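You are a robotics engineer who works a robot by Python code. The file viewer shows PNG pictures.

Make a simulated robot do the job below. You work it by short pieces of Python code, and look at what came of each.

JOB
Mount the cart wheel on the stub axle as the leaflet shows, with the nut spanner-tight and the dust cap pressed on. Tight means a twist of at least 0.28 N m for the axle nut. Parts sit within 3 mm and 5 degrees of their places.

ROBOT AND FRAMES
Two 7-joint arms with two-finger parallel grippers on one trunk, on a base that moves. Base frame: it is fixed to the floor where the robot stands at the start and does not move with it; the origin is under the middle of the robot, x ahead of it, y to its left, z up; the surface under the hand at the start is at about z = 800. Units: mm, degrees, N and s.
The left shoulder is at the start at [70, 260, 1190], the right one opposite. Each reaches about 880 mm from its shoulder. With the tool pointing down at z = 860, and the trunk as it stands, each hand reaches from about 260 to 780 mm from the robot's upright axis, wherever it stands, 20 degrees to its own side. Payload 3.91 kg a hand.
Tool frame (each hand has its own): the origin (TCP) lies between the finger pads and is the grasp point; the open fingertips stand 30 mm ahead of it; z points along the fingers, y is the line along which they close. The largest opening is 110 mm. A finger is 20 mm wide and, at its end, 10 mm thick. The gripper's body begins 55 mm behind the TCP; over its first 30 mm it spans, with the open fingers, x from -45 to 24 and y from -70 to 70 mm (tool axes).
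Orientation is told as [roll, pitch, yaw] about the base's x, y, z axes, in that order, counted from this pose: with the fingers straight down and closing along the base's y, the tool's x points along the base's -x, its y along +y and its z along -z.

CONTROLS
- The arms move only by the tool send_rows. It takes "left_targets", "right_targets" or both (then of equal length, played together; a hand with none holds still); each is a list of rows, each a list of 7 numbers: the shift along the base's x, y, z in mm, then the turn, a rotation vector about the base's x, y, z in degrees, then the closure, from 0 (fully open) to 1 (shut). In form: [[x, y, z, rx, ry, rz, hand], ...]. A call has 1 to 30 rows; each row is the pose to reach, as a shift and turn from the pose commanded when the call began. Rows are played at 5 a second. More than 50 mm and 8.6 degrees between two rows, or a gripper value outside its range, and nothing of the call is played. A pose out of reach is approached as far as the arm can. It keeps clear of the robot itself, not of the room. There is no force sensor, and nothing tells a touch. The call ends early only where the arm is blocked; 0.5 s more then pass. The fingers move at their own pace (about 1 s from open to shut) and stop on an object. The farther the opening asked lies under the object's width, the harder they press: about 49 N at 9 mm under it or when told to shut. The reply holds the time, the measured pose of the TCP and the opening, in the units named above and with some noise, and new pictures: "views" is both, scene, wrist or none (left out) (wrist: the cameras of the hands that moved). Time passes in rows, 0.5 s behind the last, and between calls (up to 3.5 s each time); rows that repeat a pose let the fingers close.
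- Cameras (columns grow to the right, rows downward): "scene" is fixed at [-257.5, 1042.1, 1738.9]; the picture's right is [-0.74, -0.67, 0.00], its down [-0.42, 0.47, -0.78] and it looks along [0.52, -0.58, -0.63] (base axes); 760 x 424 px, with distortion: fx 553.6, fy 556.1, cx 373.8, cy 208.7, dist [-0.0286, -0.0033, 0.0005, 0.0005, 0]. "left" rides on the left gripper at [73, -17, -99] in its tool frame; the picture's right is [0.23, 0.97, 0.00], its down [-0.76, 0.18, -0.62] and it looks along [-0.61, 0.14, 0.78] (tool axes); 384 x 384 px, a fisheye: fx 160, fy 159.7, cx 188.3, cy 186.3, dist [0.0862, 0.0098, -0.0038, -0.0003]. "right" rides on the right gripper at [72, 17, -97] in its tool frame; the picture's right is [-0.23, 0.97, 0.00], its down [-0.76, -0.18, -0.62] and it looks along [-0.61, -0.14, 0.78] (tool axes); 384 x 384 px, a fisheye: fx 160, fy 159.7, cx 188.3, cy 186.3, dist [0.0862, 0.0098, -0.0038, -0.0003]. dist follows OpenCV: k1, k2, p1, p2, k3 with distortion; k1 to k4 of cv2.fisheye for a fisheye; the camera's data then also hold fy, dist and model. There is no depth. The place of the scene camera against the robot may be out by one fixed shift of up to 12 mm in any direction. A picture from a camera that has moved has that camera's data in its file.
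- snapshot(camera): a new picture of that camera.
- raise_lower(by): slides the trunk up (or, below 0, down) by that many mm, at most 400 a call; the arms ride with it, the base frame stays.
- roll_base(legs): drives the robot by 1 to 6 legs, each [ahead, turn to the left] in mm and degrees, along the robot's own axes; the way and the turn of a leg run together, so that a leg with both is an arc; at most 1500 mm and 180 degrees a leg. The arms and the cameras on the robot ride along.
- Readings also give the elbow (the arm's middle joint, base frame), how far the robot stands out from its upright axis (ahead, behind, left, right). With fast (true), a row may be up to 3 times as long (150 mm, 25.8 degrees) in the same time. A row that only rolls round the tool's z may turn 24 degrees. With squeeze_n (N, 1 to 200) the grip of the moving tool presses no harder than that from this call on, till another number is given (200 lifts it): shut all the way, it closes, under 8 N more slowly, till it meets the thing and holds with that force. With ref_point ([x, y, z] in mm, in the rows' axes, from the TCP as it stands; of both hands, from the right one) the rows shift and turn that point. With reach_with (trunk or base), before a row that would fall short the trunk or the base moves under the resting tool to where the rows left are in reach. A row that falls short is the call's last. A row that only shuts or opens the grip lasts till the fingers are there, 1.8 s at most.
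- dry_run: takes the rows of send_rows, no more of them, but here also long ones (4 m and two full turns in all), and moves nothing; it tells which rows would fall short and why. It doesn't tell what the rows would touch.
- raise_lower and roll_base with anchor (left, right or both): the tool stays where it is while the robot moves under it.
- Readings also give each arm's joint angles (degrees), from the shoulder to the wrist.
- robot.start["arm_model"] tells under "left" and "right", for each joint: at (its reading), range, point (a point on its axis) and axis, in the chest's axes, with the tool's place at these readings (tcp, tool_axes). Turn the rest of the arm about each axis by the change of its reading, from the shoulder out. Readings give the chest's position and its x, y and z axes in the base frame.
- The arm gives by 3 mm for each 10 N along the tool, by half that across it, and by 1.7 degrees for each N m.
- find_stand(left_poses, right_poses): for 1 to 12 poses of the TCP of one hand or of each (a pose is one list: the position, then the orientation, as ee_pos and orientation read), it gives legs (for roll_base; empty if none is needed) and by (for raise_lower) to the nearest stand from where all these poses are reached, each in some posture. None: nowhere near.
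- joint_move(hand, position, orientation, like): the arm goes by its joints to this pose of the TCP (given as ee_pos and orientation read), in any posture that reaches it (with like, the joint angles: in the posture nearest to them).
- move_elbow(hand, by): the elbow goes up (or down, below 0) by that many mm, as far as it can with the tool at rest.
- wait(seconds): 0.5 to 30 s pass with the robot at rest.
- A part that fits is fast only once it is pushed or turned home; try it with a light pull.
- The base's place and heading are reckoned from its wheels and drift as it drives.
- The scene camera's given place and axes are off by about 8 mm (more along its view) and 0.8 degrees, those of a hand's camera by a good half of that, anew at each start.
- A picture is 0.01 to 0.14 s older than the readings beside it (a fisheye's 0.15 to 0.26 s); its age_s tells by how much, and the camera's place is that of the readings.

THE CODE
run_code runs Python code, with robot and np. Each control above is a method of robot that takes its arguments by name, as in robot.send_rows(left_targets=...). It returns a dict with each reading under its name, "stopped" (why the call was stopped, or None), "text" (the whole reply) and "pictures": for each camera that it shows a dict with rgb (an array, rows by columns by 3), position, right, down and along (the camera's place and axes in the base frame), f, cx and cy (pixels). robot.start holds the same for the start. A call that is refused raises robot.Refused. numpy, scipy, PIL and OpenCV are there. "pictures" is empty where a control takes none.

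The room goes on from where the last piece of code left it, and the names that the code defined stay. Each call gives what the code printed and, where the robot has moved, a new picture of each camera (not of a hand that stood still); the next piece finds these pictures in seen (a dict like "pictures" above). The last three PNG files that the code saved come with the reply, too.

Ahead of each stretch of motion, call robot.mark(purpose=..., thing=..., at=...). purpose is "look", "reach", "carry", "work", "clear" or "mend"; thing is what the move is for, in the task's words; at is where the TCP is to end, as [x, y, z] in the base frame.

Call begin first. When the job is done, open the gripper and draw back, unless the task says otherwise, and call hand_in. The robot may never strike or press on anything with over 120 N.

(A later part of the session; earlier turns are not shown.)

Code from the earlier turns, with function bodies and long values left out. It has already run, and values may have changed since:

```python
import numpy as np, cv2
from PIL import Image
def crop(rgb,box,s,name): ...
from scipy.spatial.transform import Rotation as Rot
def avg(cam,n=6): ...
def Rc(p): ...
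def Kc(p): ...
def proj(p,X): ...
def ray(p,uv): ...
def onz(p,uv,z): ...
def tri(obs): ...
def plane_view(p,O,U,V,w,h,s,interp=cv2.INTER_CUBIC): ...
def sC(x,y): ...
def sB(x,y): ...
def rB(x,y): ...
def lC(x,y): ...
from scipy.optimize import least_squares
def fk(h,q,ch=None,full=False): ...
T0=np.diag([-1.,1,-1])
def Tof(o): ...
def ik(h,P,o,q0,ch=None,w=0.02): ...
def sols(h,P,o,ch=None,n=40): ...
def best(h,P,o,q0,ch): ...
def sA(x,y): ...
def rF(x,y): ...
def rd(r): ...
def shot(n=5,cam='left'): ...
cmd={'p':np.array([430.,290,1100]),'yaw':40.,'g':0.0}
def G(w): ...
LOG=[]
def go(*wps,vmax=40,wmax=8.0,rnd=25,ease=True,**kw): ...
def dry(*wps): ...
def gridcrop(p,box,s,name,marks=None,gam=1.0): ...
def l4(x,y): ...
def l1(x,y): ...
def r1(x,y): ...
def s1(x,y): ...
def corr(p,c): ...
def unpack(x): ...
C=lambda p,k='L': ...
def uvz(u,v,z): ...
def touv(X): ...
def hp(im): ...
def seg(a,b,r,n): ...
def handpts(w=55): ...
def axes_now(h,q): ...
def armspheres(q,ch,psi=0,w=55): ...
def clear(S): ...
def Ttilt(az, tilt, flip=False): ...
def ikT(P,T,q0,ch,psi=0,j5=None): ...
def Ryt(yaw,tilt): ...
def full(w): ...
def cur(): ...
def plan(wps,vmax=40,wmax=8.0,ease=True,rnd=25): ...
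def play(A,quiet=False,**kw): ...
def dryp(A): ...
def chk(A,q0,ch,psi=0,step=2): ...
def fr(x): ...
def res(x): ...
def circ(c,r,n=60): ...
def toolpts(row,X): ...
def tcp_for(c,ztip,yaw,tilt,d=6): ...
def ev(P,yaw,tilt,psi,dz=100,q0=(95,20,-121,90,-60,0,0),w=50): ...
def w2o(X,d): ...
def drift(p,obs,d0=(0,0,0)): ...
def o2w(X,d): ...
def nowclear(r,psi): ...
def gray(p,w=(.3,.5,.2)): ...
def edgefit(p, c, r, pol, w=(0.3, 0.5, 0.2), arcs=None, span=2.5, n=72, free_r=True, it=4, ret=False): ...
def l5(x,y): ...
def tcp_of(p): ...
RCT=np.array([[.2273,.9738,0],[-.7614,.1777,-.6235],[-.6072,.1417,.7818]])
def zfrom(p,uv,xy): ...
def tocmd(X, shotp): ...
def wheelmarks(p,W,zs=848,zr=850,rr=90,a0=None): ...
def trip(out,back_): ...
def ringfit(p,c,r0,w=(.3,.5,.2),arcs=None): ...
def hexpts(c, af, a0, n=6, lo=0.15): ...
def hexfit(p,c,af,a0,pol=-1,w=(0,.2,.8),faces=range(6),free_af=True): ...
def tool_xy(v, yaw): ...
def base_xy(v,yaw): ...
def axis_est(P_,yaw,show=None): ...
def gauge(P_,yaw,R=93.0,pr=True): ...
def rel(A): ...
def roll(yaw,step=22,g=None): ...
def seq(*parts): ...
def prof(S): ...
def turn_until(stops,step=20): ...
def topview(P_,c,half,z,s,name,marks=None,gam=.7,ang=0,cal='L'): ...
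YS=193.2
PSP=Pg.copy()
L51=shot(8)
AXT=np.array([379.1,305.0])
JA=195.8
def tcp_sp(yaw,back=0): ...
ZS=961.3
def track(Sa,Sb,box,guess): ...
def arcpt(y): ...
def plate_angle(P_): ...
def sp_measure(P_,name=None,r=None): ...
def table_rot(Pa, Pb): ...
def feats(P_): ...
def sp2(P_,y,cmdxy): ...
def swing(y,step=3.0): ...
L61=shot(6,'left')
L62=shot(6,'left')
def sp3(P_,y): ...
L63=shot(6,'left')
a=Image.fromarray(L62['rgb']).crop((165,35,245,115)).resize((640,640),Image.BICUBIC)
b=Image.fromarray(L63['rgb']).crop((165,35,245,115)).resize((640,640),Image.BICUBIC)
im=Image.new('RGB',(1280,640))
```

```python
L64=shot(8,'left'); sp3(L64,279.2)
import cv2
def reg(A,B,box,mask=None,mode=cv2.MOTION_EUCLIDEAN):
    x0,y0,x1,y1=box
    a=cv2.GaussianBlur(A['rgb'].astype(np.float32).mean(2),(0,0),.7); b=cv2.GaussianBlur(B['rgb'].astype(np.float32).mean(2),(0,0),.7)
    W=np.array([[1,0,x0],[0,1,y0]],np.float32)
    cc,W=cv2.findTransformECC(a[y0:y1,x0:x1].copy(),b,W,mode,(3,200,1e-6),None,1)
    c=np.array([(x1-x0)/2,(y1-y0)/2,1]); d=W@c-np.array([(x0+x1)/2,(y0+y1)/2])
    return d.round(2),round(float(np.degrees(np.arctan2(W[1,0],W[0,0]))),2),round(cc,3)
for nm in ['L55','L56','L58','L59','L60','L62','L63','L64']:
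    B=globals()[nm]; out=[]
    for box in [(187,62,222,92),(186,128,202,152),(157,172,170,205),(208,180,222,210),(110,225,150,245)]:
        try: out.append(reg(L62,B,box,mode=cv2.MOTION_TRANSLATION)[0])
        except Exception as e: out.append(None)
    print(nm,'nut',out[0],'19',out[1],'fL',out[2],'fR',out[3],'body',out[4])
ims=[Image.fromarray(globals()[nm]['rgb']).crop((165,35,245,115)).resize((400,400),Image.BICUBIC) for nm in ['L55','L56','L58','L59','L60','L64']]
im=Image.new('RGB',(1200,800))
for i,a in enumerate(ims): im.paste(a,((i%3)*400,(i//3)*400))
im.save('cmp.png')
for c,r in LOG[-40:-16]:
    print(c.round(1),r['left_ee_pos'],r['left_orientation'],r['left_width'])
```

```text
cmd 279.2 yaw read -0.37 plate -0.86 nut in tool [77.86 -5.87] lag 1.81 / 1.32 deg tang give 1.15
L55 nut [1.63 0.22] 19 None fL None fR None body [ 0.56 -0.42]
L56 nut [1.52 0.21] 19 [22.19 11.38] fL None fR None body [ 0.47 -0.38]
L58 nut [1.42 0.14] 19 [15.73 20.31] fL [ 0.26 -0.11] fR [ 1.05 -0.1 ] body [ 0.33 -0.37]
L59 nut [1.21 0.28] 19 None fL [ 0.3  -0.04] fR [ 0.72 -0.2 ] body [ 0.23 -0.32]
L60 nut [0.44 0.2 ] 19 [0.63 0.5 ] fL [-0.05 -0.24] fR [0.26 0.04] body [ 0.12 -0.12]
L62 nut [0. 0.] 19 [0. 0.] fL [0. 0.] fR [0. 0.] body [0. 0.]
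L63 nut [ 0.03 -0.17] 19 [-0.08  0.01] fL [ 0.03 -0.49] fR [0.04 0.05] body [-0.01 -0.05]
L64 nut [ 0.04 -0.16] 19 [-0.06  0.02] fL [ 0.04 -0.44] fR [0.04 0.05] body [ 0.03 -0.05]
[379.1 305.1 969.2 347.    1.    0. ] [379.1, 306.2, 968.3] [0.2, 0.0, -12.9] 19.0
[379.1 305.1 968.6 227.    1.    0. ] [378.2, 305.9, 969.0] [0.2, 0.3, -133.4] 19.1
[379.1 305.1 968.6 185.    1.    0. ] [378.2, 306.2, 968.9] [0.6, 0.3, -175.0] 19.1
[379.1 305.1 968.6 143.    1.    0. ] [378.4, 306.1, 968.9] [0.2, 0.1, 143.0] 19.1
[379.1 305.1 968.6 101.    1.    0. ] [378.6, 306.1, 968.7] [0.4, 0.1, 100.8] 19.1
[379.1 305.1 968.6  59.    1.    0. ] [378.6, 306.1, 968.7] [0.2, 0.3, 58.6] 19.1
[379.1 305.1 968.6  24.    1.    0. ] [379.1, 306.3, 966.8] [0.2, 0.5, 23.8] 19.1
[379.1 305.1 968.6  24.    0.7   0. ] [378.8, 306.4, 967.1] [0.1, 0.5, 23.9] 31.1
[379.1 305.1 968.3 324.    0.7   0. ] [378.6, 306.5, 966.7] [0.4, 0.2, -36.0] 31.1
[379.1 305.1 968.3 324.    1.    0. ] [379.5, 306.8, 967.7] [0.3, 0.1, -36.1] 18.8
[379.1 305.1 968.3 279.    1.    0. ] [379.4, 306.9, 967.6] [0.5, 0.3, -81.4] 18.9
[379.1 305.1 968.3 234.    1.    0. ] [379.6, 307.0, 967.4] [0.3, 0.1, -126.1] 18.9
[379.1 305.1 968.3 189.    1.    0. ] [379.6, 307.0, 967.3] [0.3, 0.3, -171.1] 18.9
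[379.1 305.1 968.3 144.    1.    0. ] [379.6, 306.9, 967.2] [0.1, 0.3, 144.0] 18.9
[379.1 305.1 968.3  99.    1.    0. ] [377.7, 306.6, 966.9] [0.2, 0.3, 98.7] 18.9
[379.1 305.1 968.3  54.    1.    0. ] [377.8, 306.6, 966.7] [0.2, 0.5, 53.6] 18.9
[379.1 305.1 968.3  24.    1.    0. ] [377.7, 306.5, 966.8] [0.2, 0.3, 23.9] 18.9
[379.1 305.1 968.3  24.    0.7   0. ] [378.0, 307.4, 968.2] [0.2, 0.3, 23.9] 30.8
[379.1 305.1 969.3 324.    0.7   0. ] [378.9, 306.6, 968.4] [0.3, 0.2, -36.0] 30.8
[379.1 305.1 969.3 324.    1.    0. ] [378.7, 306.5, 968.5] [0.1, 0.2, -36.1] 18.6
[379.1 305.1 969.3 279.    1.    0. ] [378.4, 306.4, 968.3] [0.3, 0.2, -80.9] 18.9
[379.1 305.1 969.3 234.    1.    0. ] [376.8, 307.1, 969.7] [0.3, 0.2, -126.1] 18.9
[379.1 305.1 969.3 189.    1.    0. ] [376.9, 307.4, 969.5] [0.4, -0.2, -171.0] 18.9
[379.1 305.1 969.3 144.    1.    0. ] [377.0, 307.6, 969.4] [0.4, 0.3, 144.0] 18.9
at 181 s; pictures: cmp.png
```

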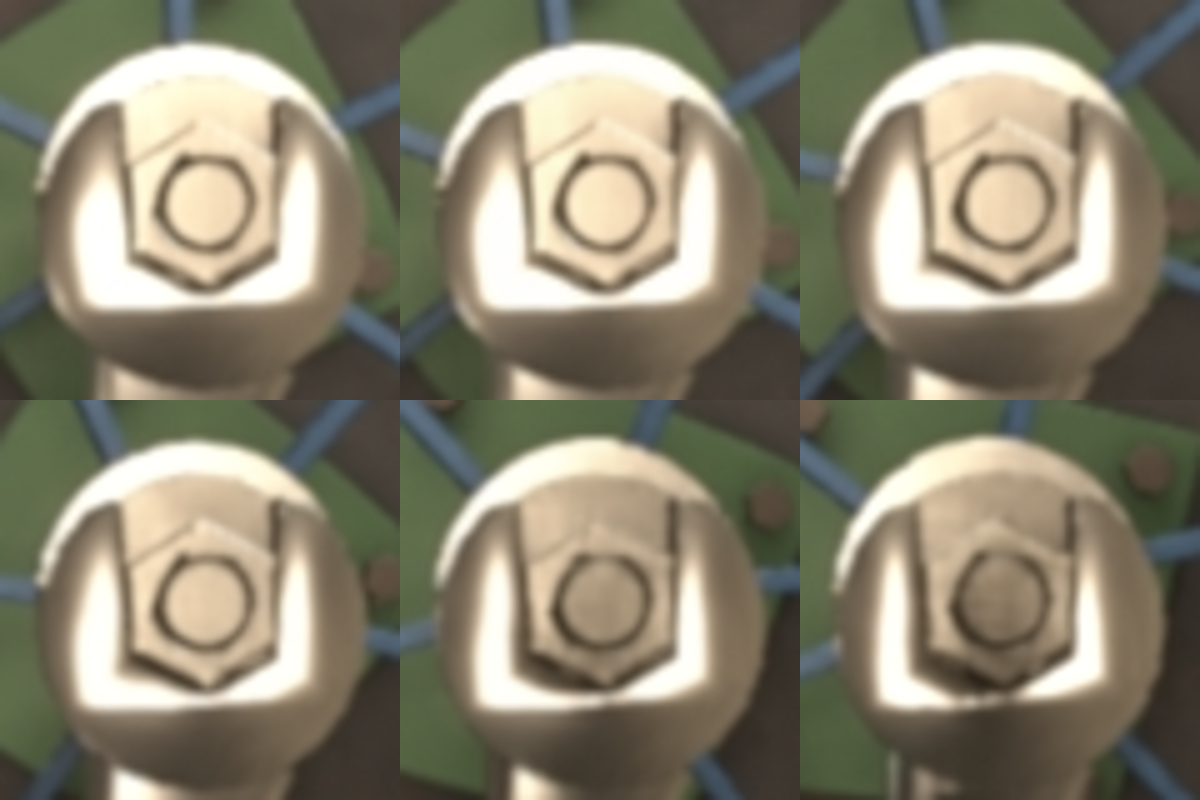

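```python
ja=np.radians(cmd['yaw']+JA); off=cmd['p'][:2]-27*np.array([np.cos(ja),np.sin(ja)])
y0=cmd['yaw']
W=[(*off,ZS,y0,1,0),(420,165,968,262,1,0),(461,8,905,197,1,0),(PSP[0],PSP[1],872,YS,1,0),(PSP[0],PSP[1],847,YS,1,0)]
A=plan(W,vmax=36,wmax=7.5,rnd=14)
# slide gently at first
pre=[(*(cmd['p'][:2]+(off-cmd['p'][:2])*u),ZS,y0,1,0) for u in (.15,.45)]
A=np.vstack([pre,A[np.linalg.norm(A[:,:2]-cmd['p'][:2],axis=1)>20]])
print(A.round(1)); print(dryp(A))
```

```text
[[396.2 224.6 961.3 279.2   1.    0. ]
 [399.6 217.3 961.3 279.2   1.    0. ]
 [410.4 191.3 963.5 273.7   1.    0. ]
 [416.4 174.7 966.2 266.3   1.    0. ]
 [421.9 157.7 964.7 259.    1.    0. ]
 [426.5 140.  958.  251.6   1.    0. ]
 [431.2 122.3 950.8 244.3   1.    0. ]
 [435.8 104.5 943.7 237.    1.    0. ]
 [440.4  86.8 936.6 229.6   1.    0. ]
 [445.   69.1 929.5 222.3   1.    0. ]
 [449.7  51.4 922.4 214.9   1.    0. ]
 [454.3  33.6 915.3 207.6   1.    0. ]
 [458.9  15.8 907.6 200.3   1.    0. ]
 [461.9  -0.8 882.4 194.4   1.    0. ]
 [462.3  -4.9 859.  193.2   1.    0. ]
 [462.3  -4.9 847.  193.2   1.    0. ]]
every row is in reach
at 181 s; pictures: scene
```

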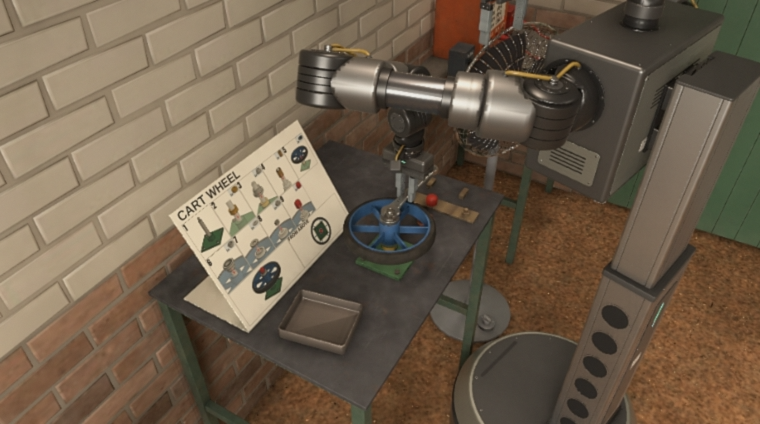

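```python
u=-np.array([np.cos(ja),np.sin(ja)]); p0=cmd['p'][:2].copy()
pre=[(*(p0+u*d),ZS+dz,y0,1,0) for d,dz in ((4,0),(14,0),(31,.5))]
B=np.vstack([pre,[(412.5,184,964.5,273,1,0)],[(417.5,169,966,266,1,0)],[(422.3,155,964,258.7,1,0)],A[5:],A[-1:]])
print(B.round(1)[:8])
robot.mark(purpose='carry',thing='spanner',at=[float(PSP[0]),float(PSP[1]),837.5])
r=play(B)
L65=shot(6,'left')
a=Image.fromarray(L65['rgb']).resize((768,768),Image.BICUBIC); b=Image.fromarray(L51['rgb']).resize((768,768),Image.BICUBIC)
im=Image.new('RGB',(1536,768)); im.paste(a,(0,0)); im.paste(b,(768,0)); im.save('cmp.png')
```

```text
[[396.2 224.7 961.3 279.2   1.    0. ]
 [400.4 215.6 961.3 279.2   1.    0. ]
 [407.6 200.2 961.8 279.2   1.    0. ]
 [412.5 184.  964.5 273.    1.    0. ]
 [417.5 169.  966.  266.    1.    0. ]
 [422.3 155.  964.  258.7   1.    0. ]
 [426.5 140.  958.  251.6   1.    0. ]
 [431.2 122.3 950.8 244.3   1.    0. ]]
cmd [462.3   -4.86 847.   193.2    1.     0.  ] | got [461.2, -3.1, 847.0] [0.5, 0.2, -166.9] w 20.0 q [84.6, -1.8, -121.9, 88.1, -57.6, -4.8, 16.4] ch 1290.5 None []
at 185 s; pictures: scene, left, cmp.png
```

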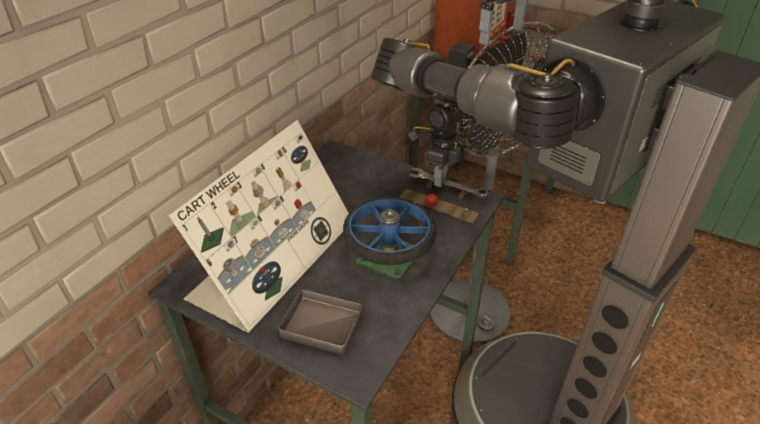

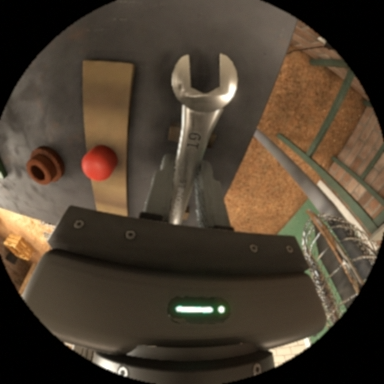

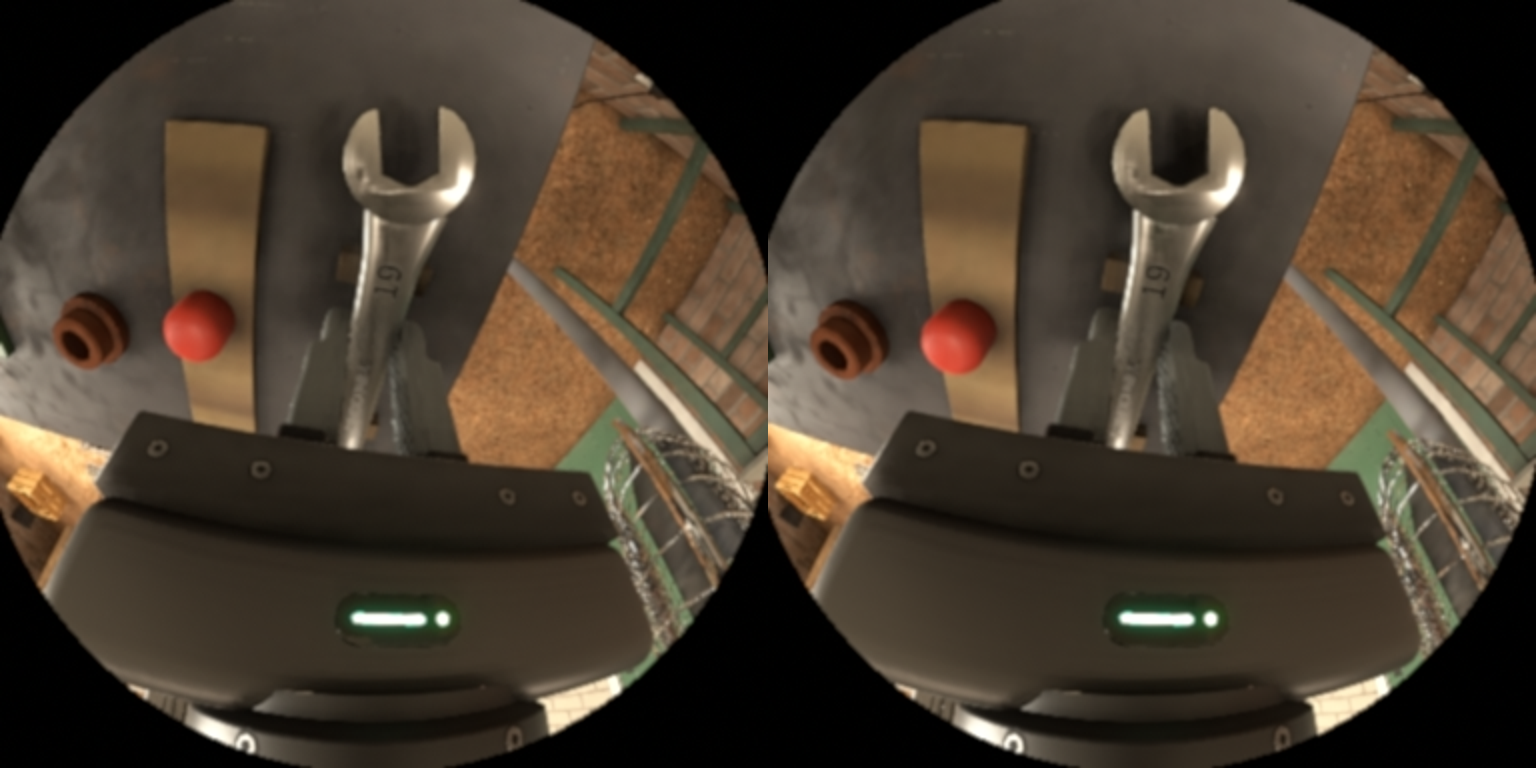

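```python
ims=[];nms=[]
for i in list(range(0,66)):
    P_=globals()['L%d'%i]
    try: p=C(P_)
    except Exception as e: continue
    X=np.array([430.3,73.8,820.]); uv=proj(p,X); d=np.linalg.norm(X-p['position'])
    if not np.all(np.isfinite(uv)) or min(uv)<20 or max(uv)>364: continue
    u,v=uv.round().astype(int); px=P_['rgb'][v,u].astype(float)
    if px[0]>1.8*px[1] and d<260:
        h=int(160*26/d)+2
        ims.append(Image.fromarray(P_['rgb']).crop((u-h,v-h,u+h,v+h)).resize((300,300),Image.BICUBIC)); nms.append(i)
        dd=(X-p['position'])/d
        print(i,uv.round(1),'dist %.0f'%d,'elev %.0f'%np.degrees(np.arcsin(-dd[2])),'az %.0f'%np.degrees(np.arctan2(dd[1],dd[0])))
im=Image.new('RGB',(1500,300*((len(ims)+4)//5)))
for i,a in enumerate(ims): im.paste(a,((i%5)*300,(i//5)*300))
im.save('caps.png')
```

```text
3 [180.9  72.8] dist 178 elev 88 az -8
29 [270.4 174.9] dist 200 elev 46 az -19
30 [279.5 185.8] dist 183 elev 42 az -19
33 [127.6 138. ] dist 157 elev 62 az -98
34 [120.5 148.8] dist 140 elev 57 az -98
50 [107.  155.7] dist 177 elev 53 az 157
51 [ 96. 169.] dist 157 elev 47 az 156
65 [ 99.3 165. ] dist 164 elev 49 az 157
at 185 s; pictures: caps.png
```

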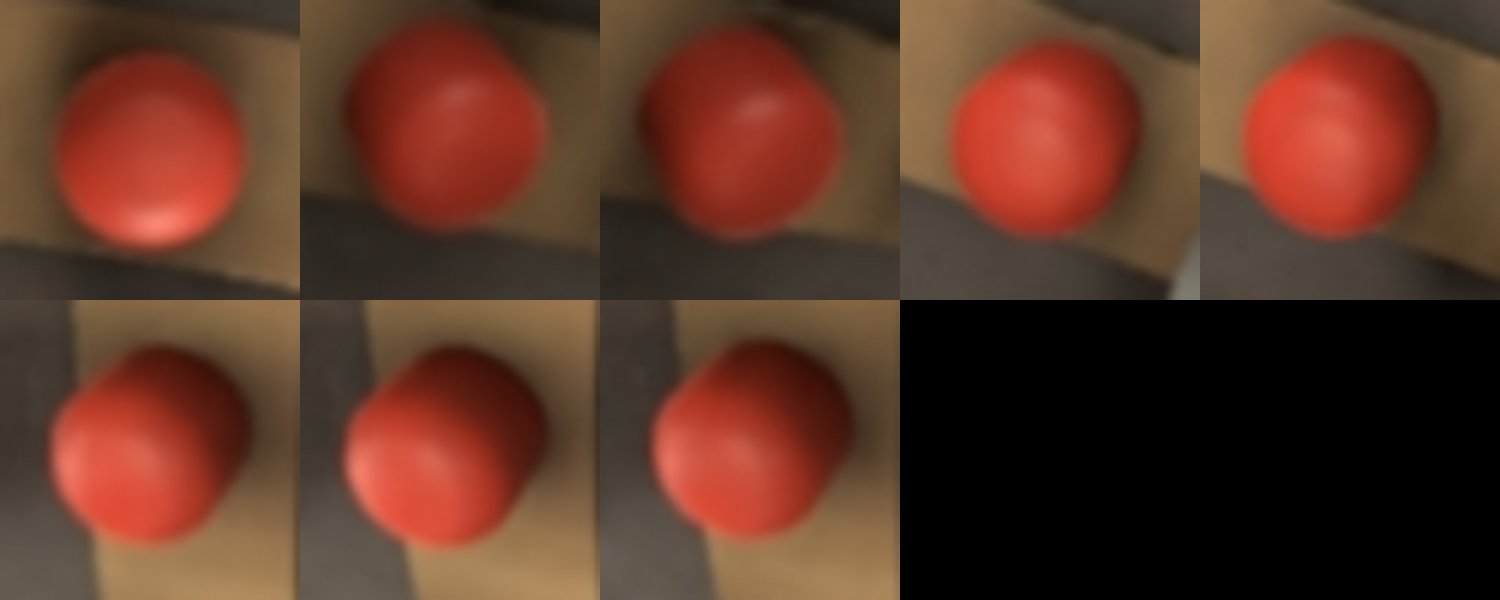

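```python
def redsup(P_,uv,h,nd=36,up=8):
    u,v=np.round(uv).astype(int); rgb=P_['rgb'][v-h:v+h,u-h:u+h].astype(np.float32)
    big=cv2.resize(rgb,None,fx=up,fy=up,interpolation=cv2.INTER_CUBIC)
    q=(big[...,0]-big[...,1])/(big[...,0]+big[...,1]+8)
    m=(q>0.36).astype(np.uint8); n,lab=cv2.connectedComponents(m); m=lab==lab[h*up,h*up]
    ys,xs=np.nonzero(m); pts=np.c_[(xs+.5)/up-.5+u-h,(ys+.5)/up-.5+v-h]
    a=np.linspace(0,2*np.pi,nd,endpoint=False); D=np.c_[np.cos(a),np.sin(a)]
    return D,(pts@D.T).max(0),m
def capmodel(x,y,z0,R,h1,ht,rt=0.):
    a=np.linspace(0,2*np.pi,72,endpoint=False); e=np.c_[np.cos(a),np.sin(a)]
    prof=[(R,z0)]+[(rt+(R-rt)*np.cos(t),z0+h1+(ht-h1)*np.sin(t)) for t in np.linspace(0,np.pi/2,10)]
    return np.vstack([np.c_[np.array([x,y])+e*r,np.full(72,z)] for r,z in prof])
obs=[]
for i in nms:
    P_=globals()['L%d'%i]; p=C(P_); X=np.array([430.3,73.8,820.]); uv=proj(p,X); d=np.linalg.norm(X-p['position'])
    D,s,m=redsup(P_,uv,int(160*26/d)+2); obs.append((p,D,s))
def res(v):
    x,y,z0,R,h1,ht=v[:6]; out=[]
    for k,(p,D,s) in enumerate(obs):
        dx=v[6+3*k:9+3*k]
        out.append((proj(p,capmodel(x,y,z0,R,h1,ht)+dx)@D.T).max(0)-s); out.append(dx*.5)
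    return np.concatenate(out)
s=least_squares(res,[430.3,73.8,807.5,15,15,25]+[0]*(3*len(obs)),loss='soft_l1',f_scale=.3)
print(s.x[:6].round(2),np.sqrt(np.mean(s.fun**2))); print(s.x[6:].reshape(-1,3).round(2))
CAPF=s.x.copy()
for k,i in enumerate(nms):
    if i in (50,51,65):
        P_=globals()['L%d'%i]; print(i,'cap rel. TCP',(s.x[:3]+s.x[6+3*k:9+3*k]-tcp_of(P_)).round(2),'tcp',tcp_of(P_).round(2))
print(tocmd(s.x[:3]+s.x[-3:],L65))
# leaflet: the last steps
print([ (i,globals()['L%d'%i]['position'].round()) for i in range(0,20)])
```

```text
[427.63  75.06 807.89  14.94  15.06  24.54] 0.3608600971074592
[[ 2.69 -0.96  3.76]
 [-1.03  1.04  0.34]
 [-0.64 -0.64  0.25]
 [ 0.85 -0.91  0.16]
 [-0.04 -1.23  0.67]
 [-0.06  0.51 -2.1 ]
 [-0.59  1.41 -1.46]
 [ 0.54  1.08 -2.85]]
50 cap rel. TCP [-33.12  78.4  -56.26] tcp [460.68  -2.83 862.05]
51 cap rel. TCP [-33.5   79.6  -30.32] tcp [460.54  -3.13 836.75]
65 cap rel. TCP [-33.37  79.58 -40.58] tcp [461.54  -3.45 845.62]
[429.23  73.41 806.42]
[(0, array([ 319.,  418., 1283.])), (1, array([ 320.,  417., 1382.])), (2, array([ 383.,  230., 1199.])), (3, array([423.,  76., 998.])), (4, array([ 633.,  185., 1063.])), (5, array([ 631.,  194., 1064.])), (6, array([729., 335., 992.])), (7, array([735., 346., 957.])), (8, array([ 373.,  245., 1124.])), (9, array([ 363.,  291., 1094.])), (10, array([ 363.,  293., 1067.])), (11, array([364., 292., 992.])), (12, array([459., 133., 995.])), (13, array([456., 145., 967.])), (14, array([ 363.,  293., 1101.])), (15, array([ 363.,  290., 1015.])), (16, array([ 318.,   96., 1001.])), (17, array([315., 112., 963.])), (18, array([ 363.,  292., 1100.])), (19, array([ 363.,  292., 1037.]))]
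at 185 s; pictures: none, as the robot has not moved
```

```python
robot.mark(purpose='carry',thing='spanner',at=[float(PSP[0]),float(PSP[1]),837.2])
r=play([(PSP[0],PSP[1],z,YS,1,0) for z in (842,838.5,837.2,837.2)]+[(PSP[0],PSP[1],837.2,YS,G(40),0)])
PC=np.array([429.2,73.4])
robot.mark(purpose='reach',thing='dust cap',at=[429.2,73.4,843.0])
A=plan([(PSP[0],PSP[1],880,YS,G(40),0),(PC[0],PC[1],884,YS,G(50),0),(PC[0],PC[1],866,YS,G(50),0)],vmax=32,rnd=16)
print(A.round(1))
r=play(np.vstack([A,A[-1:]]))
L66=shot(8,'left')
Image.fromarray(L66['rgb']).resize((1152,1152),Image.BICUBIC).save('l66.png')
```

```text
cmd [462.3   -4.86 837.2  193.2    0.64   0.  ] | got [461.7, -3.9, 836.8] [0.2, 0.0, -166.9] w 39.8 q [83.5, -2.5, -122.4, 86.1, -57.4, -4.5, 15.4] ch 1290.5 None []
[[462.3  -4.9 851.3 193.2   0.6   0. ]
 [460.    0.5 877.7 193.2   0.6   0. ]
 [448.1  28.8 881.7 193.2   0.6   0. ]
 [435.9  57.6 883.2 193.2   0.6   0. ]
 [429.2  73.4 876.6 193.2   0.5   0. ]
 [429.2  73.4 866.  193.2   0.5   0. ]]
cmd [429.2   73.4  866.   193.2    0.55   0.  ] | got [428.6, 74.8, 865.6] [0.5, 0.3, -166.8] w 49.9 q [87.0, 9.6, -122.3, 106.3, -58.6, -12.0, 20.6] ch 1292.5 None []
at 189 s; pictures: scene, left, l66.png
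```

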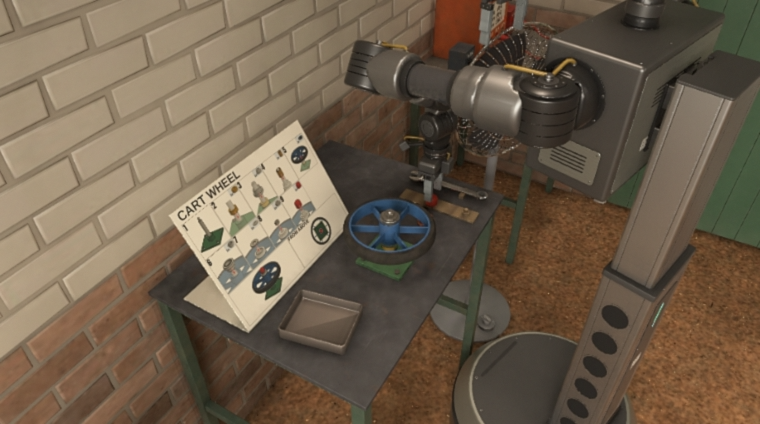

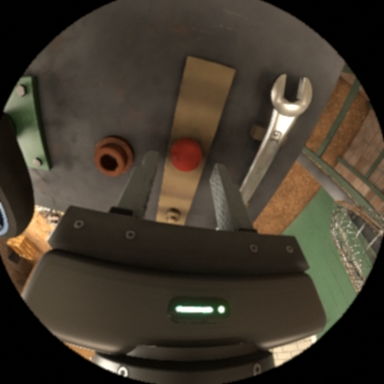

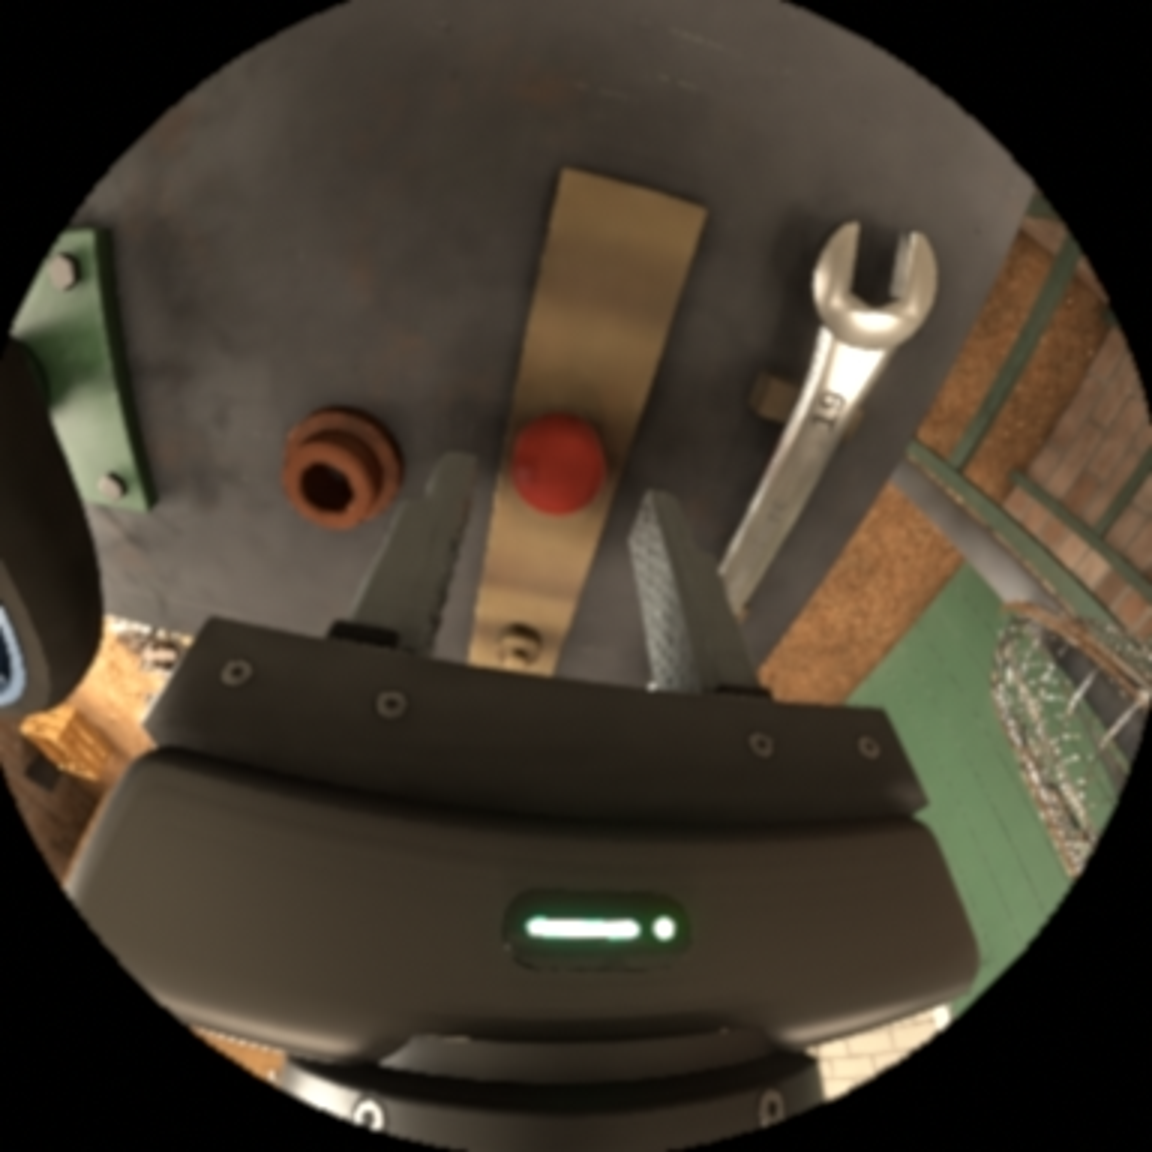

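```python
def capfit(P_,guess,free='xyz',shape=(14.94,15.06,24.54),dirs=None,pr=True):
    p=C(P_); uv=proj(p,np.array(guess)+[0,0,12]); d=np.linalg.norm(np.array(guess)-p['position'])
    D,s,m=redsup(P_,uv,int(160*27/d)+3,nd=72)
    if dirs is not None:
        k=dirs(D); D=D[k]; s=s[k]
    idx=['xyz'.index(c) for c in free]
    def f(v):
        g=np.array(guess,float); g[idx]=v
        return (proj(p,capmodel(*g,*shape))@D.T).max(0)-s
    r=least_squares(f,np.array(guess,float)[idx],loss='soft_l1',f_scale=.3); g=np.array(guess,float); g[idx]=r.x
    t=tcp_of(P_)
    if pr: print('cap base',g.round(2),'rms %.2f'%np.sqrt(np.mean(r.fun**2)),'rel TCP',(g-t).round(2),'tool xy',tool_xy((g-t)[:2],cmd['yaw']))
    return g
g1=capfit(L66,[428.5,75,807])
for z in (805.5,806.5,807.5):
    g=capfit(L66,[428.5,75,z],free='xy'); print(z,tocmd(g,L66).round(2))
print(tcp_of(L66))
# joint fit with the two last views, each with its own hand error
obs2=obs[-3:]+[(C(L66),)+redsup(L66,proj(C(L66),np.array([428.5,75,819])),30)[:2]]
def res2(v):
    out=[]
    for k,(p,D,s) in enumerate(obs2):
        dx=v[6+3*k:9+3*k]
        out.append((proj(p,capmodel(*v[:6])+dx)@D.T).max(0)-s); out.append(dx*1.5)
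    return np.concatenate(out)
s=least_squares(res2,[428,75,807,15,15,24.5]+[0]*12,loss='soft_l1',f_scale=.3); print(s.x[:6].round(2),s.x[6:].reshape(-1,3).round(2))
gridcrop(L66,(140,125,235,200),11,'c66.png',marks=[proj(C(L66),capmodel(*g1,14.94,15.06,24.54)[:72:3])],gam=.7)
```

```text
cap base [428.81  75.85 805.31] rms 0.25 rel TCP [  0.64   1.37 -60.35] tool xy [ 0.93 -1.19]
cap base [428.9   75.89 805.5 ] rms 0.25 rel TCP [  0.72   1.41 -60.16] tool xy [ 1.02 -1.2 ]
805.5 [430.23  73.49 805.84]
cap base [429.35  76.09 806.5 ] rms 0.26 rel TCP [  1.18   1.61 -59.16] tool xy [ 1.51 -1.3 ]
806.5 [430.68  73.69 806.84]
cap base [429.81  76.29 807.5 ] rms 0.32 rel TCP [  1.64   1.8  -58.16] tool xy [ 2.   -1.38]
807.5 [431.14  73.89 807.84]
[428.18  74.48 865.66]
[428.49  75.93 806.47  14.77  14.93  24.6 ] [[-0.37 -0.55  0.06]
 [-0.93  0.26  0.5 ]
 [ 0.39 -0.1  -0.46]
 [ 0.77  0.14 -0.06]]
at 189 s; pictures: c66.png
```

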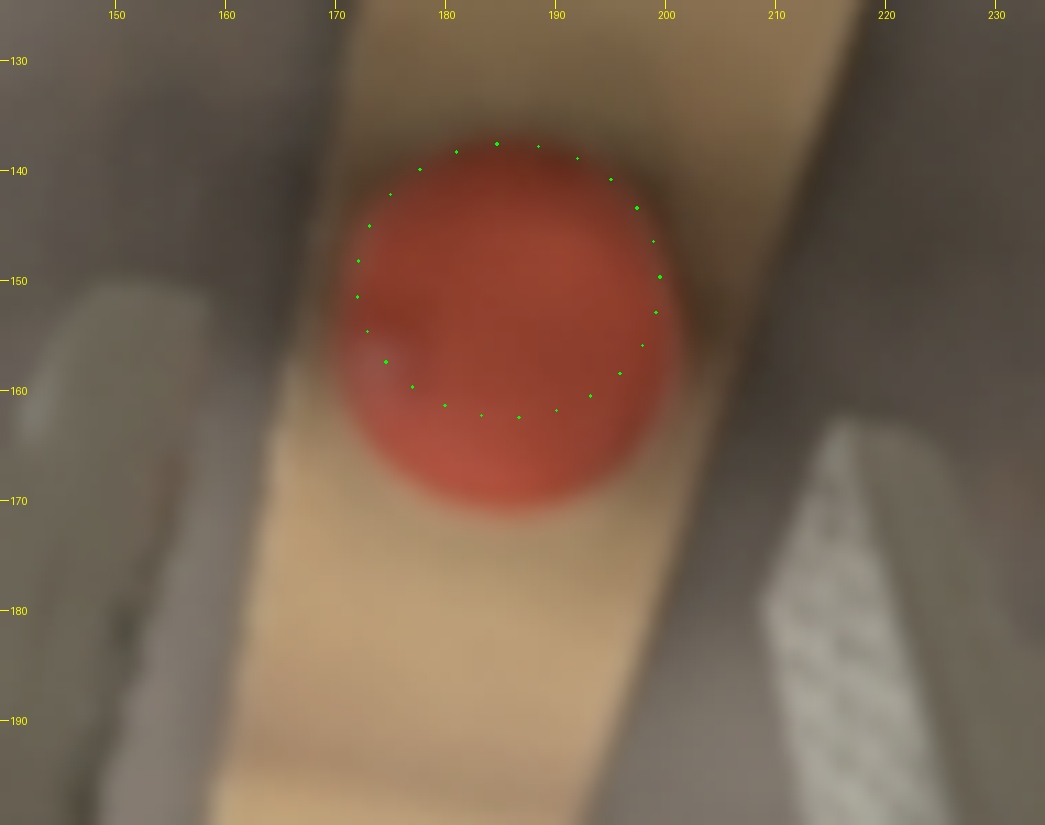

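```python
PC=np.array([430.5,73.7]); ZG=841.8
robot.mark(purpose='reach',thing='dust cap',at=[430.5,73.7,ZG])
r=play([(*PC,856,YS,G(46),0),(*PC,846,YS,G(42),0),(*PC,ZG,YS,G(40),0),(*PC,ZG,YS,G(40),0),(*PC,ZG,YS,1,0)],squeeze_n=40)
L67=shot(8,'left')
t=tcp_of(L67)
g=capfit(L67,[t[0],t[1],t[2]-35],free='xy')
g=capfit(L67,[t[0],t[1],t[2]-35],free='xyz')
gridcrop(L67,(140,125,235,210),11,'c67.png',marks=[proj(C(L67),capmodel(*g,14.94,15.06,24.54)[:72:3])],gam=.7)
```

```text
cmd [430.5  73.7 841.8 193.2   1.    0. ] | got [429.3, 75.2, 841.4] [0.3, 0.1, -166.8] w 29.9 q [84.1, 9.2, -123.3, 102.7, -57.1, -13.1, 17.7] ch 1292.5 None []
cap base [429.14  75.52 806.67] rms 0.75 rel TCP [ -1.04   1.28 -35.  ] tool xy [-0.72 -1.48]
cap base [429.98  75.83 808.18] rms 0.67 rel TCP [ -0.2    1.59 -33.49] tool xy [ 0.17 -1.59]
at 191 s; pictures: scene, left, c67.png
```

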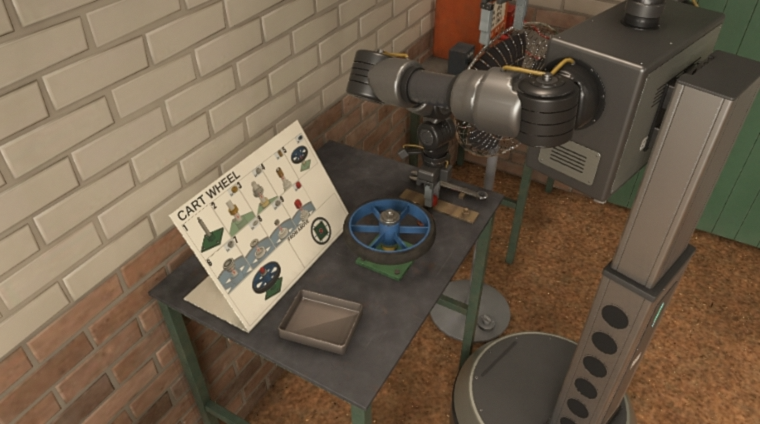

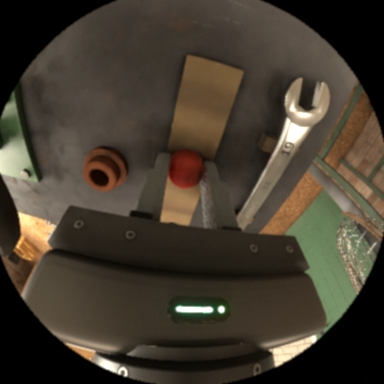

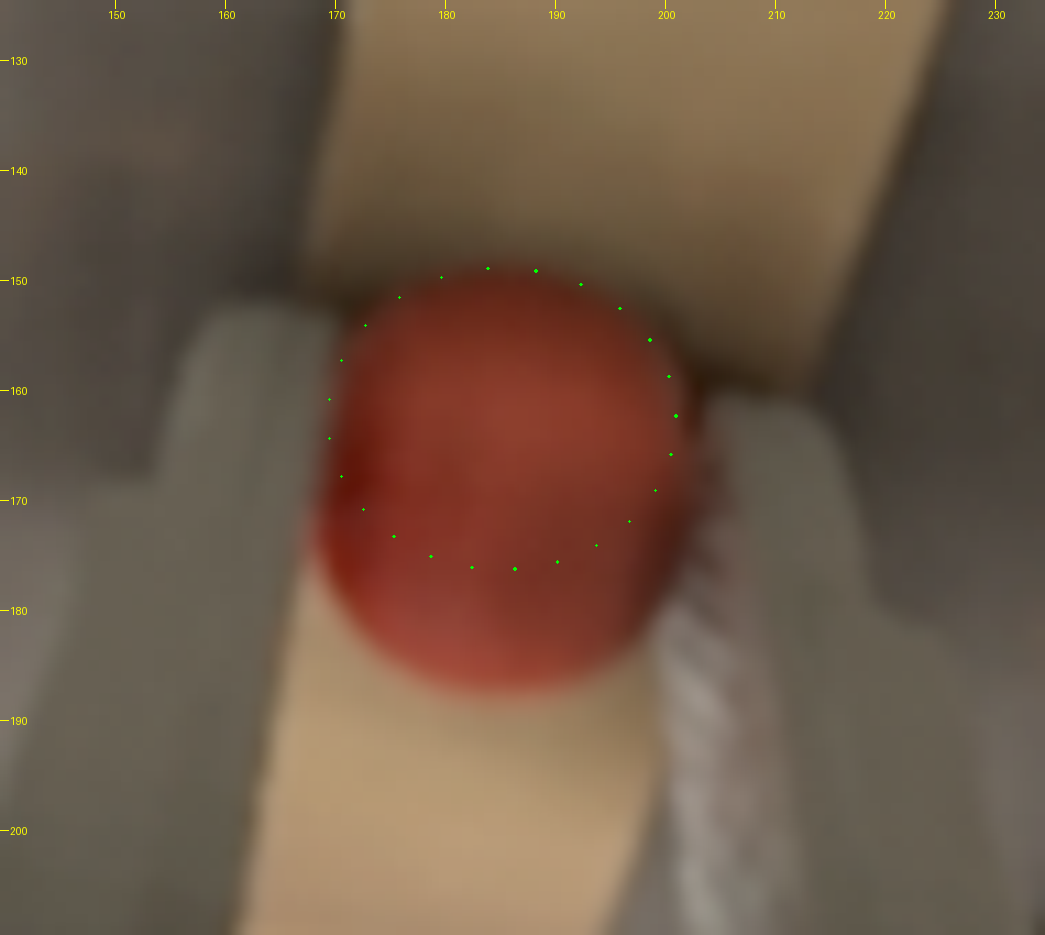

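```python
robot.mark(purpose='carry',thing='dust cap',at=[379.1,305.0,968.0])
A=plan([(*PC,880,YS,1,0),(420,120,955,YS,1,0),(392,245,1008,YS,1,0),(*AXT,1008,YS,1,0),(*AXT,988,YS,1,0)],vmax=42,rnd=25)
print(A.round(1)); print(dryp(A))
r=play(np.vstack([A,A[-1:]]))
L68=shot(8,'left')
print(gauge(L68,YS))
t=tcp_of(L68)
g=capfit(L68,[t[0],t[1],t[2]-34.5],free='xy')
g=capfit(L68,[t[0],t[1],t[2]-34.5],free='xyz')
gridcrop(L68,(135,105,240,210),10,'c68.png',gam=.8)
```

```text
[[ 430.5   73.7  860.1  193.2    1.     0. ]
 [ 428.4   82.9  894.9  193.2    1.     0. ]
 [ 423.6  104.1  929.3  193.2    1.     0. ]
 [ 417.5  131.1  958.5  193.2    1.     0. ]
 [ 409.4  167.3  975.   193.2    1.     0. ]
 [ 401.2  204.   990.6  193.2    1.     0. ]
 [ 392.9  241.2 1004.6  193.2    1.     0. ]
 [ 384.3  280.7 1008.   193.2    1.     0. ]
 [ 379.2  304.7 1001.8  193.2    1.     0. ]
 [ 379.1  305.   988.   193.2    1.     0. ]]
every row is in reach
cmd [379.1 305.  988.  193.2   1.    0. ] | got [379.3, 304.9, 988.8] [0.3, 0.1, -166.9] w 29.9 q [107.6, 50.8, -126.0, 137.4, -66.3, -8.4, 7.7] ch 1289.1 None []
gauge: TCP z 988.84 rim in tool [ 1.91 -1.92] in base [1.42 2.3 ] rms 0.16 | read [379.33 304.56 988.23]
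(np.float64(988.8396168772695), array([1.42, 2.3 ]))
cap base [378.12 305.64 953.73] rms 0.62 rel TCP [ -1.21   1.09 -34.5 ] tool xy [-0.93 -1.33]
cap base [377.41 305.24 952.15] rms 0.59 rel TCP [ -1.91   0.68 -36.08] tool xy [-1.71 -1.1 ]
at 194 s; pictures: scene, left, c68.png
```

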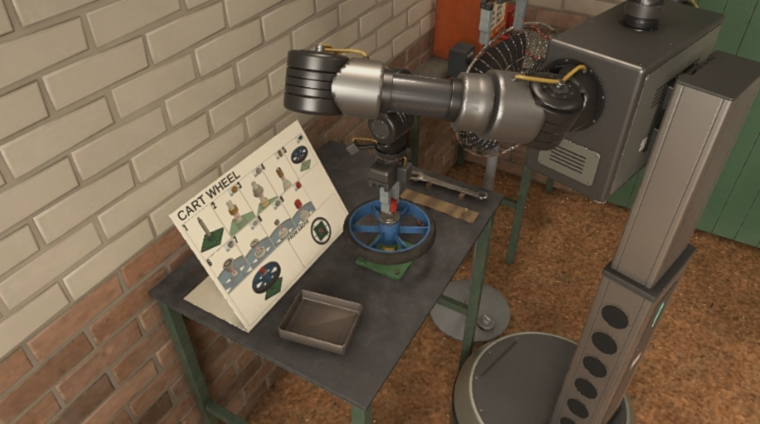

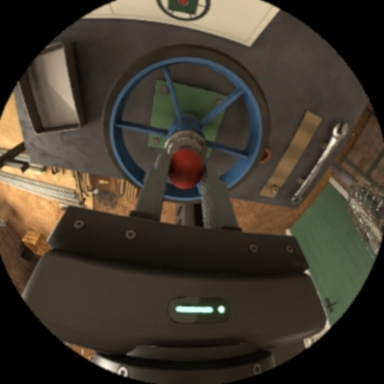

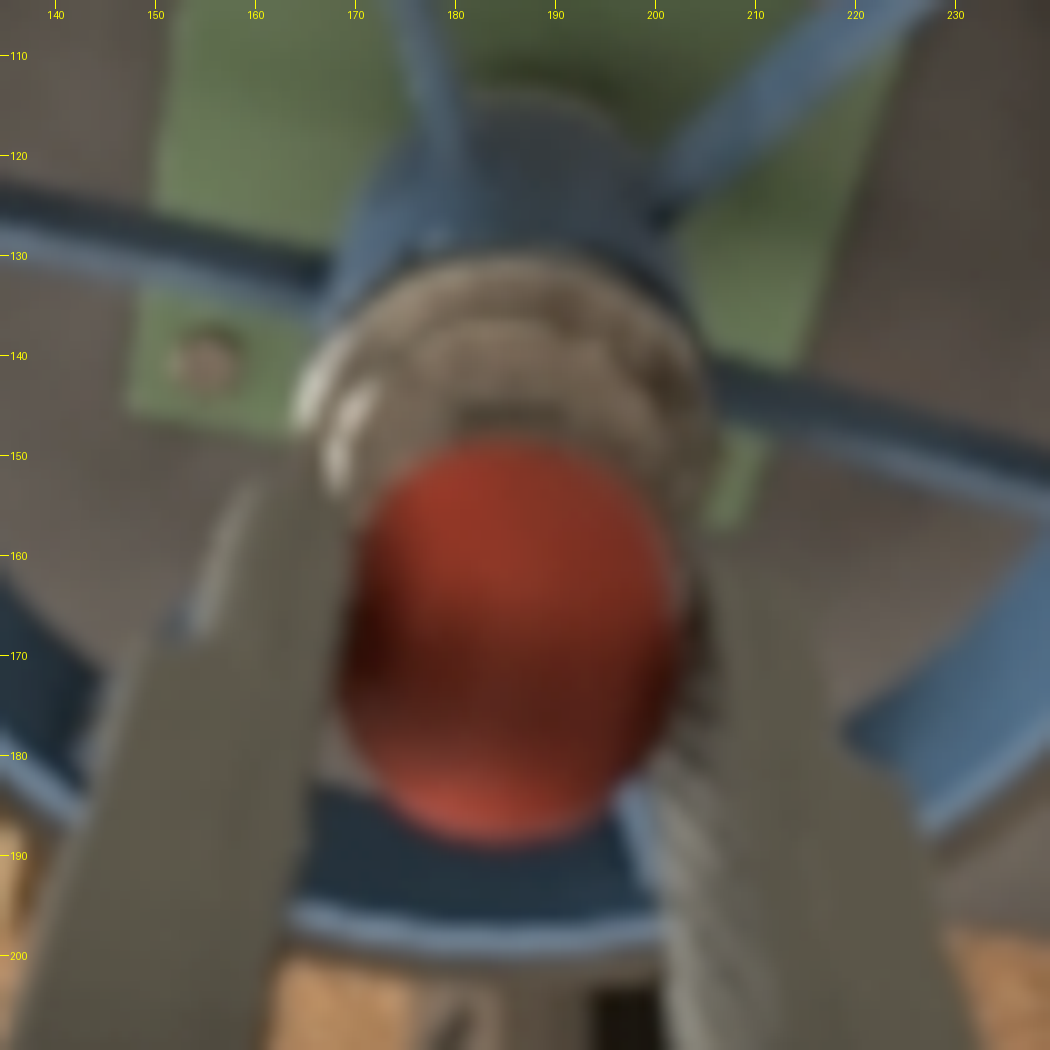

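```python
for i in range(35,50):
    P_=globals()['L%d'%i]; t=tcp_of(P_)
    if np.hypot(t[0]-379,t[1]-305)>8: continue
    e=np.degrees(Rot.from_matrix(Rc(P_).T@RCT@T0.T).as_euler('xyz')); y=e[2]%360
    print(i,'yaw %.1f'%y,'rp',e[:2].round(2),end=' ')
    try: gauge(P_,y)
    except Exception as ex: print(ex)
# rim against the stud, from the spanner pictures (camera right over the axle)
for i in (55,56,58,59,60,62,64):
    P_=globals()['L%d'%i]; p=C(P_); t=tcp_of(P_); e=np.degrees(Rot.from_matrix(Rc(P_).T@RCT@T0.T).as_euler('xyz')); yr=e[2]%360
    c=np.r_[t[:2]+base_xy([77.7,-5.5],yr),t[2]-18]
    a_=edgefit(p,c,5.0,-1,span=1.6); b_=edgefit(p,a_[0],6.4,1,span=1.2); nb=(a_[0]+b_[0])/2
    az=yr%360; c=np.r_[nb[:2],t[2]-(961.3-908.5)]
    for k in range(4):
        rim=edgefit(p,c,93,-1,(-1,0,1),span=3,arcs=[(az-130,az-25),(az+25,az+130)],n=144,it=2); c=p['position']+(rim[0]-p['position'])*93/rim[1]
    print(i,'yaw %.0f'%yr,'stud',nb.round(2),'rim',c.round(2),rim[2],'rim-stud',(c-nb)[:2].round(2),'tool',tool_xy((c-nb)[:2],yr))
```

```text
35 yaw 347.0 rp [0.4  0.38] gauge: TCP z 982.27 rim in tool [-0.23 -0.76] in base [ 0.05 -0.8 ] rms 0.13 | read [377.86 305.92 982.94]
36 yaw 347.0 rp [0.61 0.21] gauge: TCP z 977.74 rim in tool [ 1.13 -0.1 ] in base [-1.13  0.16] rms 0.13 | read [378.65 305.24 978.53]
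37 yaw 46.8 rp [0.12 0.23] gauge: TCP z 971.58 rim in tool [-0.56 -2.11] in base [ 1.92 -1.04] rms 0.11 | read [377.8  305.98 973.14]
38 yaw 346.9 rp [0.34 0.06] gauge: TCP z 969.88 rim in tool [ 0.52 -0.78] in base [-0.68 -0.64] rms 0.12 | read [377.49 305.28 971.73]
39 yaw 346.9 rp [0.35 0.05] gauge: TCP z 969.84 rim in tool [ 0.44 -1.25] in base [-0.71 -1.11] rms 0.12 | read [378.61 304.57 972.15]
40 yaw 226.8 rp [0.25 0.26] gauge: TCP z 969.35 rim in tool [ 1.73 -1.16] in base [0.34 2.05] rms 0.12 | read [377.24 305.58 971.85]
41 yaw 46.7 rp [0.06 0.09] gauge: TCP z 968.34 rim in tool [ 0.67 -2.06] in base [ 1.04 -1.9 ] rms 0.11 | read [377.67 305.47 969.7 ]
42 yaw 347.0 rp [0.31 0.07] gauge: TCP z 967.60 rim in tool [ 0.01 -1.16] in base [-0.27 -1.12] rms 0.13 | read [378.36 305.94 969.51]
43 yaw 226.7 rp [0.19 0.25] gauge: TCP z 967.13 rim in tool [ 1.72 -1.19] in base [0.31 2.07] rms 0.15 | read [378.39 306.62 968.95]
44 yaw 23.9 rp [0.14 0.39] gauge: TCP z 966.77 rim in tool [ 0.6  -1.76] in base [ 0.17 -1.85] rms 0.1 | read [378.78 305.42 967.66]
45 yaw 323.9 rp [0.38 0.03] gauge: TCP z 967.32 rim in tool [ 0.21 -0.62] in base [-0.54 -0.38] rms 0.12 | read [377.76 306.1  967.88]
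46 yaw 24.0 rp [0.21 0.39] gauge: TCP z 966.07 rim in tool [ 0.49 -1.67] in base [ 0.23 -1.73] rms 0.12 | read [378.45 305.85 967.58]
47 yaw 324.0 rp [0.3  0.21] gauge: TCP z 968.45 rim in tool [ 1.31 -1.58] in base [-1.99 -0.51] rms 0.12 | read [377.86 305.78 970.42]
48 yaw 99.1 rp [0.07 0.09] gauge: TCP z 967.41 rim in tool [ 0.86 -2.47] in base [ 2.57 -0.46] rms 0.11 | read [378.59 305.53 968.71]
49 yaw 99.1 rp [0.2  0.07] gauge: TCP z 968.22 rim in tool [ 0.4  -3.12] in base [3.15 0.09] rms 0.11 | read [378.26 304.03 970.07]
55 yaw 329 stud [378.04 304.99 942.77] rim [378.05 304.76 909.63] 0.29 rim-stud [ 0.01 -0.23] tool [-0.13 -0.19]
56 yaw 322 stud [376.74 304.33 942.02] rim [376.85 304.13 908.85] 0.29 rim-stud [ 0.11 -0.2 ] tool [-0.21 -0.1 ]
58 yaw 314 stud [376.88 305.34 943.81] rim [377.1  305.11 910.43] 0.28 rim-stud [ 0.22 -0.23] tool [-0.31 -0.  ]
59 yaw 305 stud [377.3  304.92 943.07] rim [377.44 304.81 909.35] 0.18 rim-stud [ 0.14 -0.12] tool [-0.17  0.05]
60 yaw 288 stud [377.08 304.13 943.46] rim [377.31 304.25 909.71] 0.18 rim-stud [0.23 0.12] tool [0.04 0.26]
62 yaw 278 stud [375.85 305.8  944.47] rim [376.26 306.11 910.49] 0.2 rim-stud [0.41 0.31] tool [0.25 0.45]
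64 yaw 279 stud [376.92 304.74 943.07] rim [377.48 304.76 909.37] 0.2 rim-stud [0.56 0.02] tool [-0.07  0.55]
at 194 s; pictures: none, as the robot has not moved
```

```python
ims=[]
for i in (43,44,45,47,48,49):
    P_=globals()['L%d'%i]; p=C(P_); t=tcp_of(P_); e=np.degrees(Rot.from_matrix(Rc(P_).T@RCT@T0.T).as_euler('xyz')); y=e[2]%360
    z,d=gauge(P_,y,pr=False); dz=t[2]-z; az=(y-180)%360
    c0=t[:2]+base_xy([0,-1.3],y)
    st=edgefit(p,np.r_[c0,945.5+dz],5.0,-1,span=1.8); st2=edgefit(p,st[0],6.4,1,span=1.2)
    fl=edgefit(p,np.r_[c0,925+dz],23.5,-1,(1,0,-1),span=3,arcs=[(az-50,az+50)],n=144)
    print(i,'yaw %.0f'%y,'rim',tool_xy(d,y),'stud',tool_xy(st[0][:2]-t[:2],y),st[1:],tool_xy(st2[0][:2]-t[:2],y),st2[1:],'flange',tool_xy(fl[0][:2]-t[:2],y),fl[1:])
    ims.append(Image.fromarray(topview(P_,t[:2],(32,32),933.6+dz,7,None,ang=y+90,gam=.8)))
t=tcp_of(L68); z,d=gauge(L68,YS); dz=t[2]-z
im=Image.new('RGB',(448*3,448*2))
for k,a in enumerate(ims): im.paste(a,((k%3)*448,(k//3)*448))
im.save('cmp.png')
a=np.radians(np.arange(0,360,10)); e_=np.c_[np.cos(a),np.sin(a)]
cc=t[:2]+base_xy([-1.0,-1.35],YS)
topview(L68,t[:2],(32,32),933.6+dz,14,'t68.png',ang=YS+90,gam=.8,marks=[cc+18.5*e_]);
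```

```text
43 yaw 227 rim [ 1.72 -1.19] stud [-0.26 -1.44] (4.59, 0.14, 59) [-0.65 -1.51] (6.58, 0.26, 58) flange [ 0.97 -2.6 ] (22.97, 0.29, 40)
44 yaw 24 rim [ 0.6  -1.76] stud [ 0.17 -1.22] (4.47, 0.3, 72) [-0.   -1.57] (6.59, 0.25, 54) flange [ 0.99 -1.2 ] (22.04, 0.69, 40)
45 yaw 324 rim [ 0.21 -0.62] stud [-0.33 -0.96] (4.62, 0.25, 62) [-0.11 -0.96] (6.77, 0.26, 61) flange [ 4.3 -1. ] (19.61, 0.31, 40)
47 yaw 324 rim [ 1.31 -1.58] stud [ 2.07 -2.25] (4.75, 0.48, 63) [ 2.32 -2.17] (7.0, 0.44, 67) flange [ 4.56 -2.46] (20.55, 0.18, 40)
48 yaw 99 rim [ 0.86 -2.47] stud [ 0.12 -1.55] (4.74, 0.06, 49) [ 0.4  -1.56] (6.67, 0.25, 69) flange [-0.11 -2.35] (22.14, 0.39, 40)
49 yaw 99 rim [ 0.4  -3.12] stud [-0.36 -2.54] (4.71, 0.07, 49) [-0.3  -2.43] (6.81, 0.2, 60) flange [-0.09 -2.99] (22.0, 0.42, 40)
gauge: TCP z 988.84 rim in tool [ 1.91 -1.92] in base [1.42 2.3 ] rms 0.16 | read [379.33 304.56 988.23]
at 194 s; pictures: cmp.png, t68.png
```

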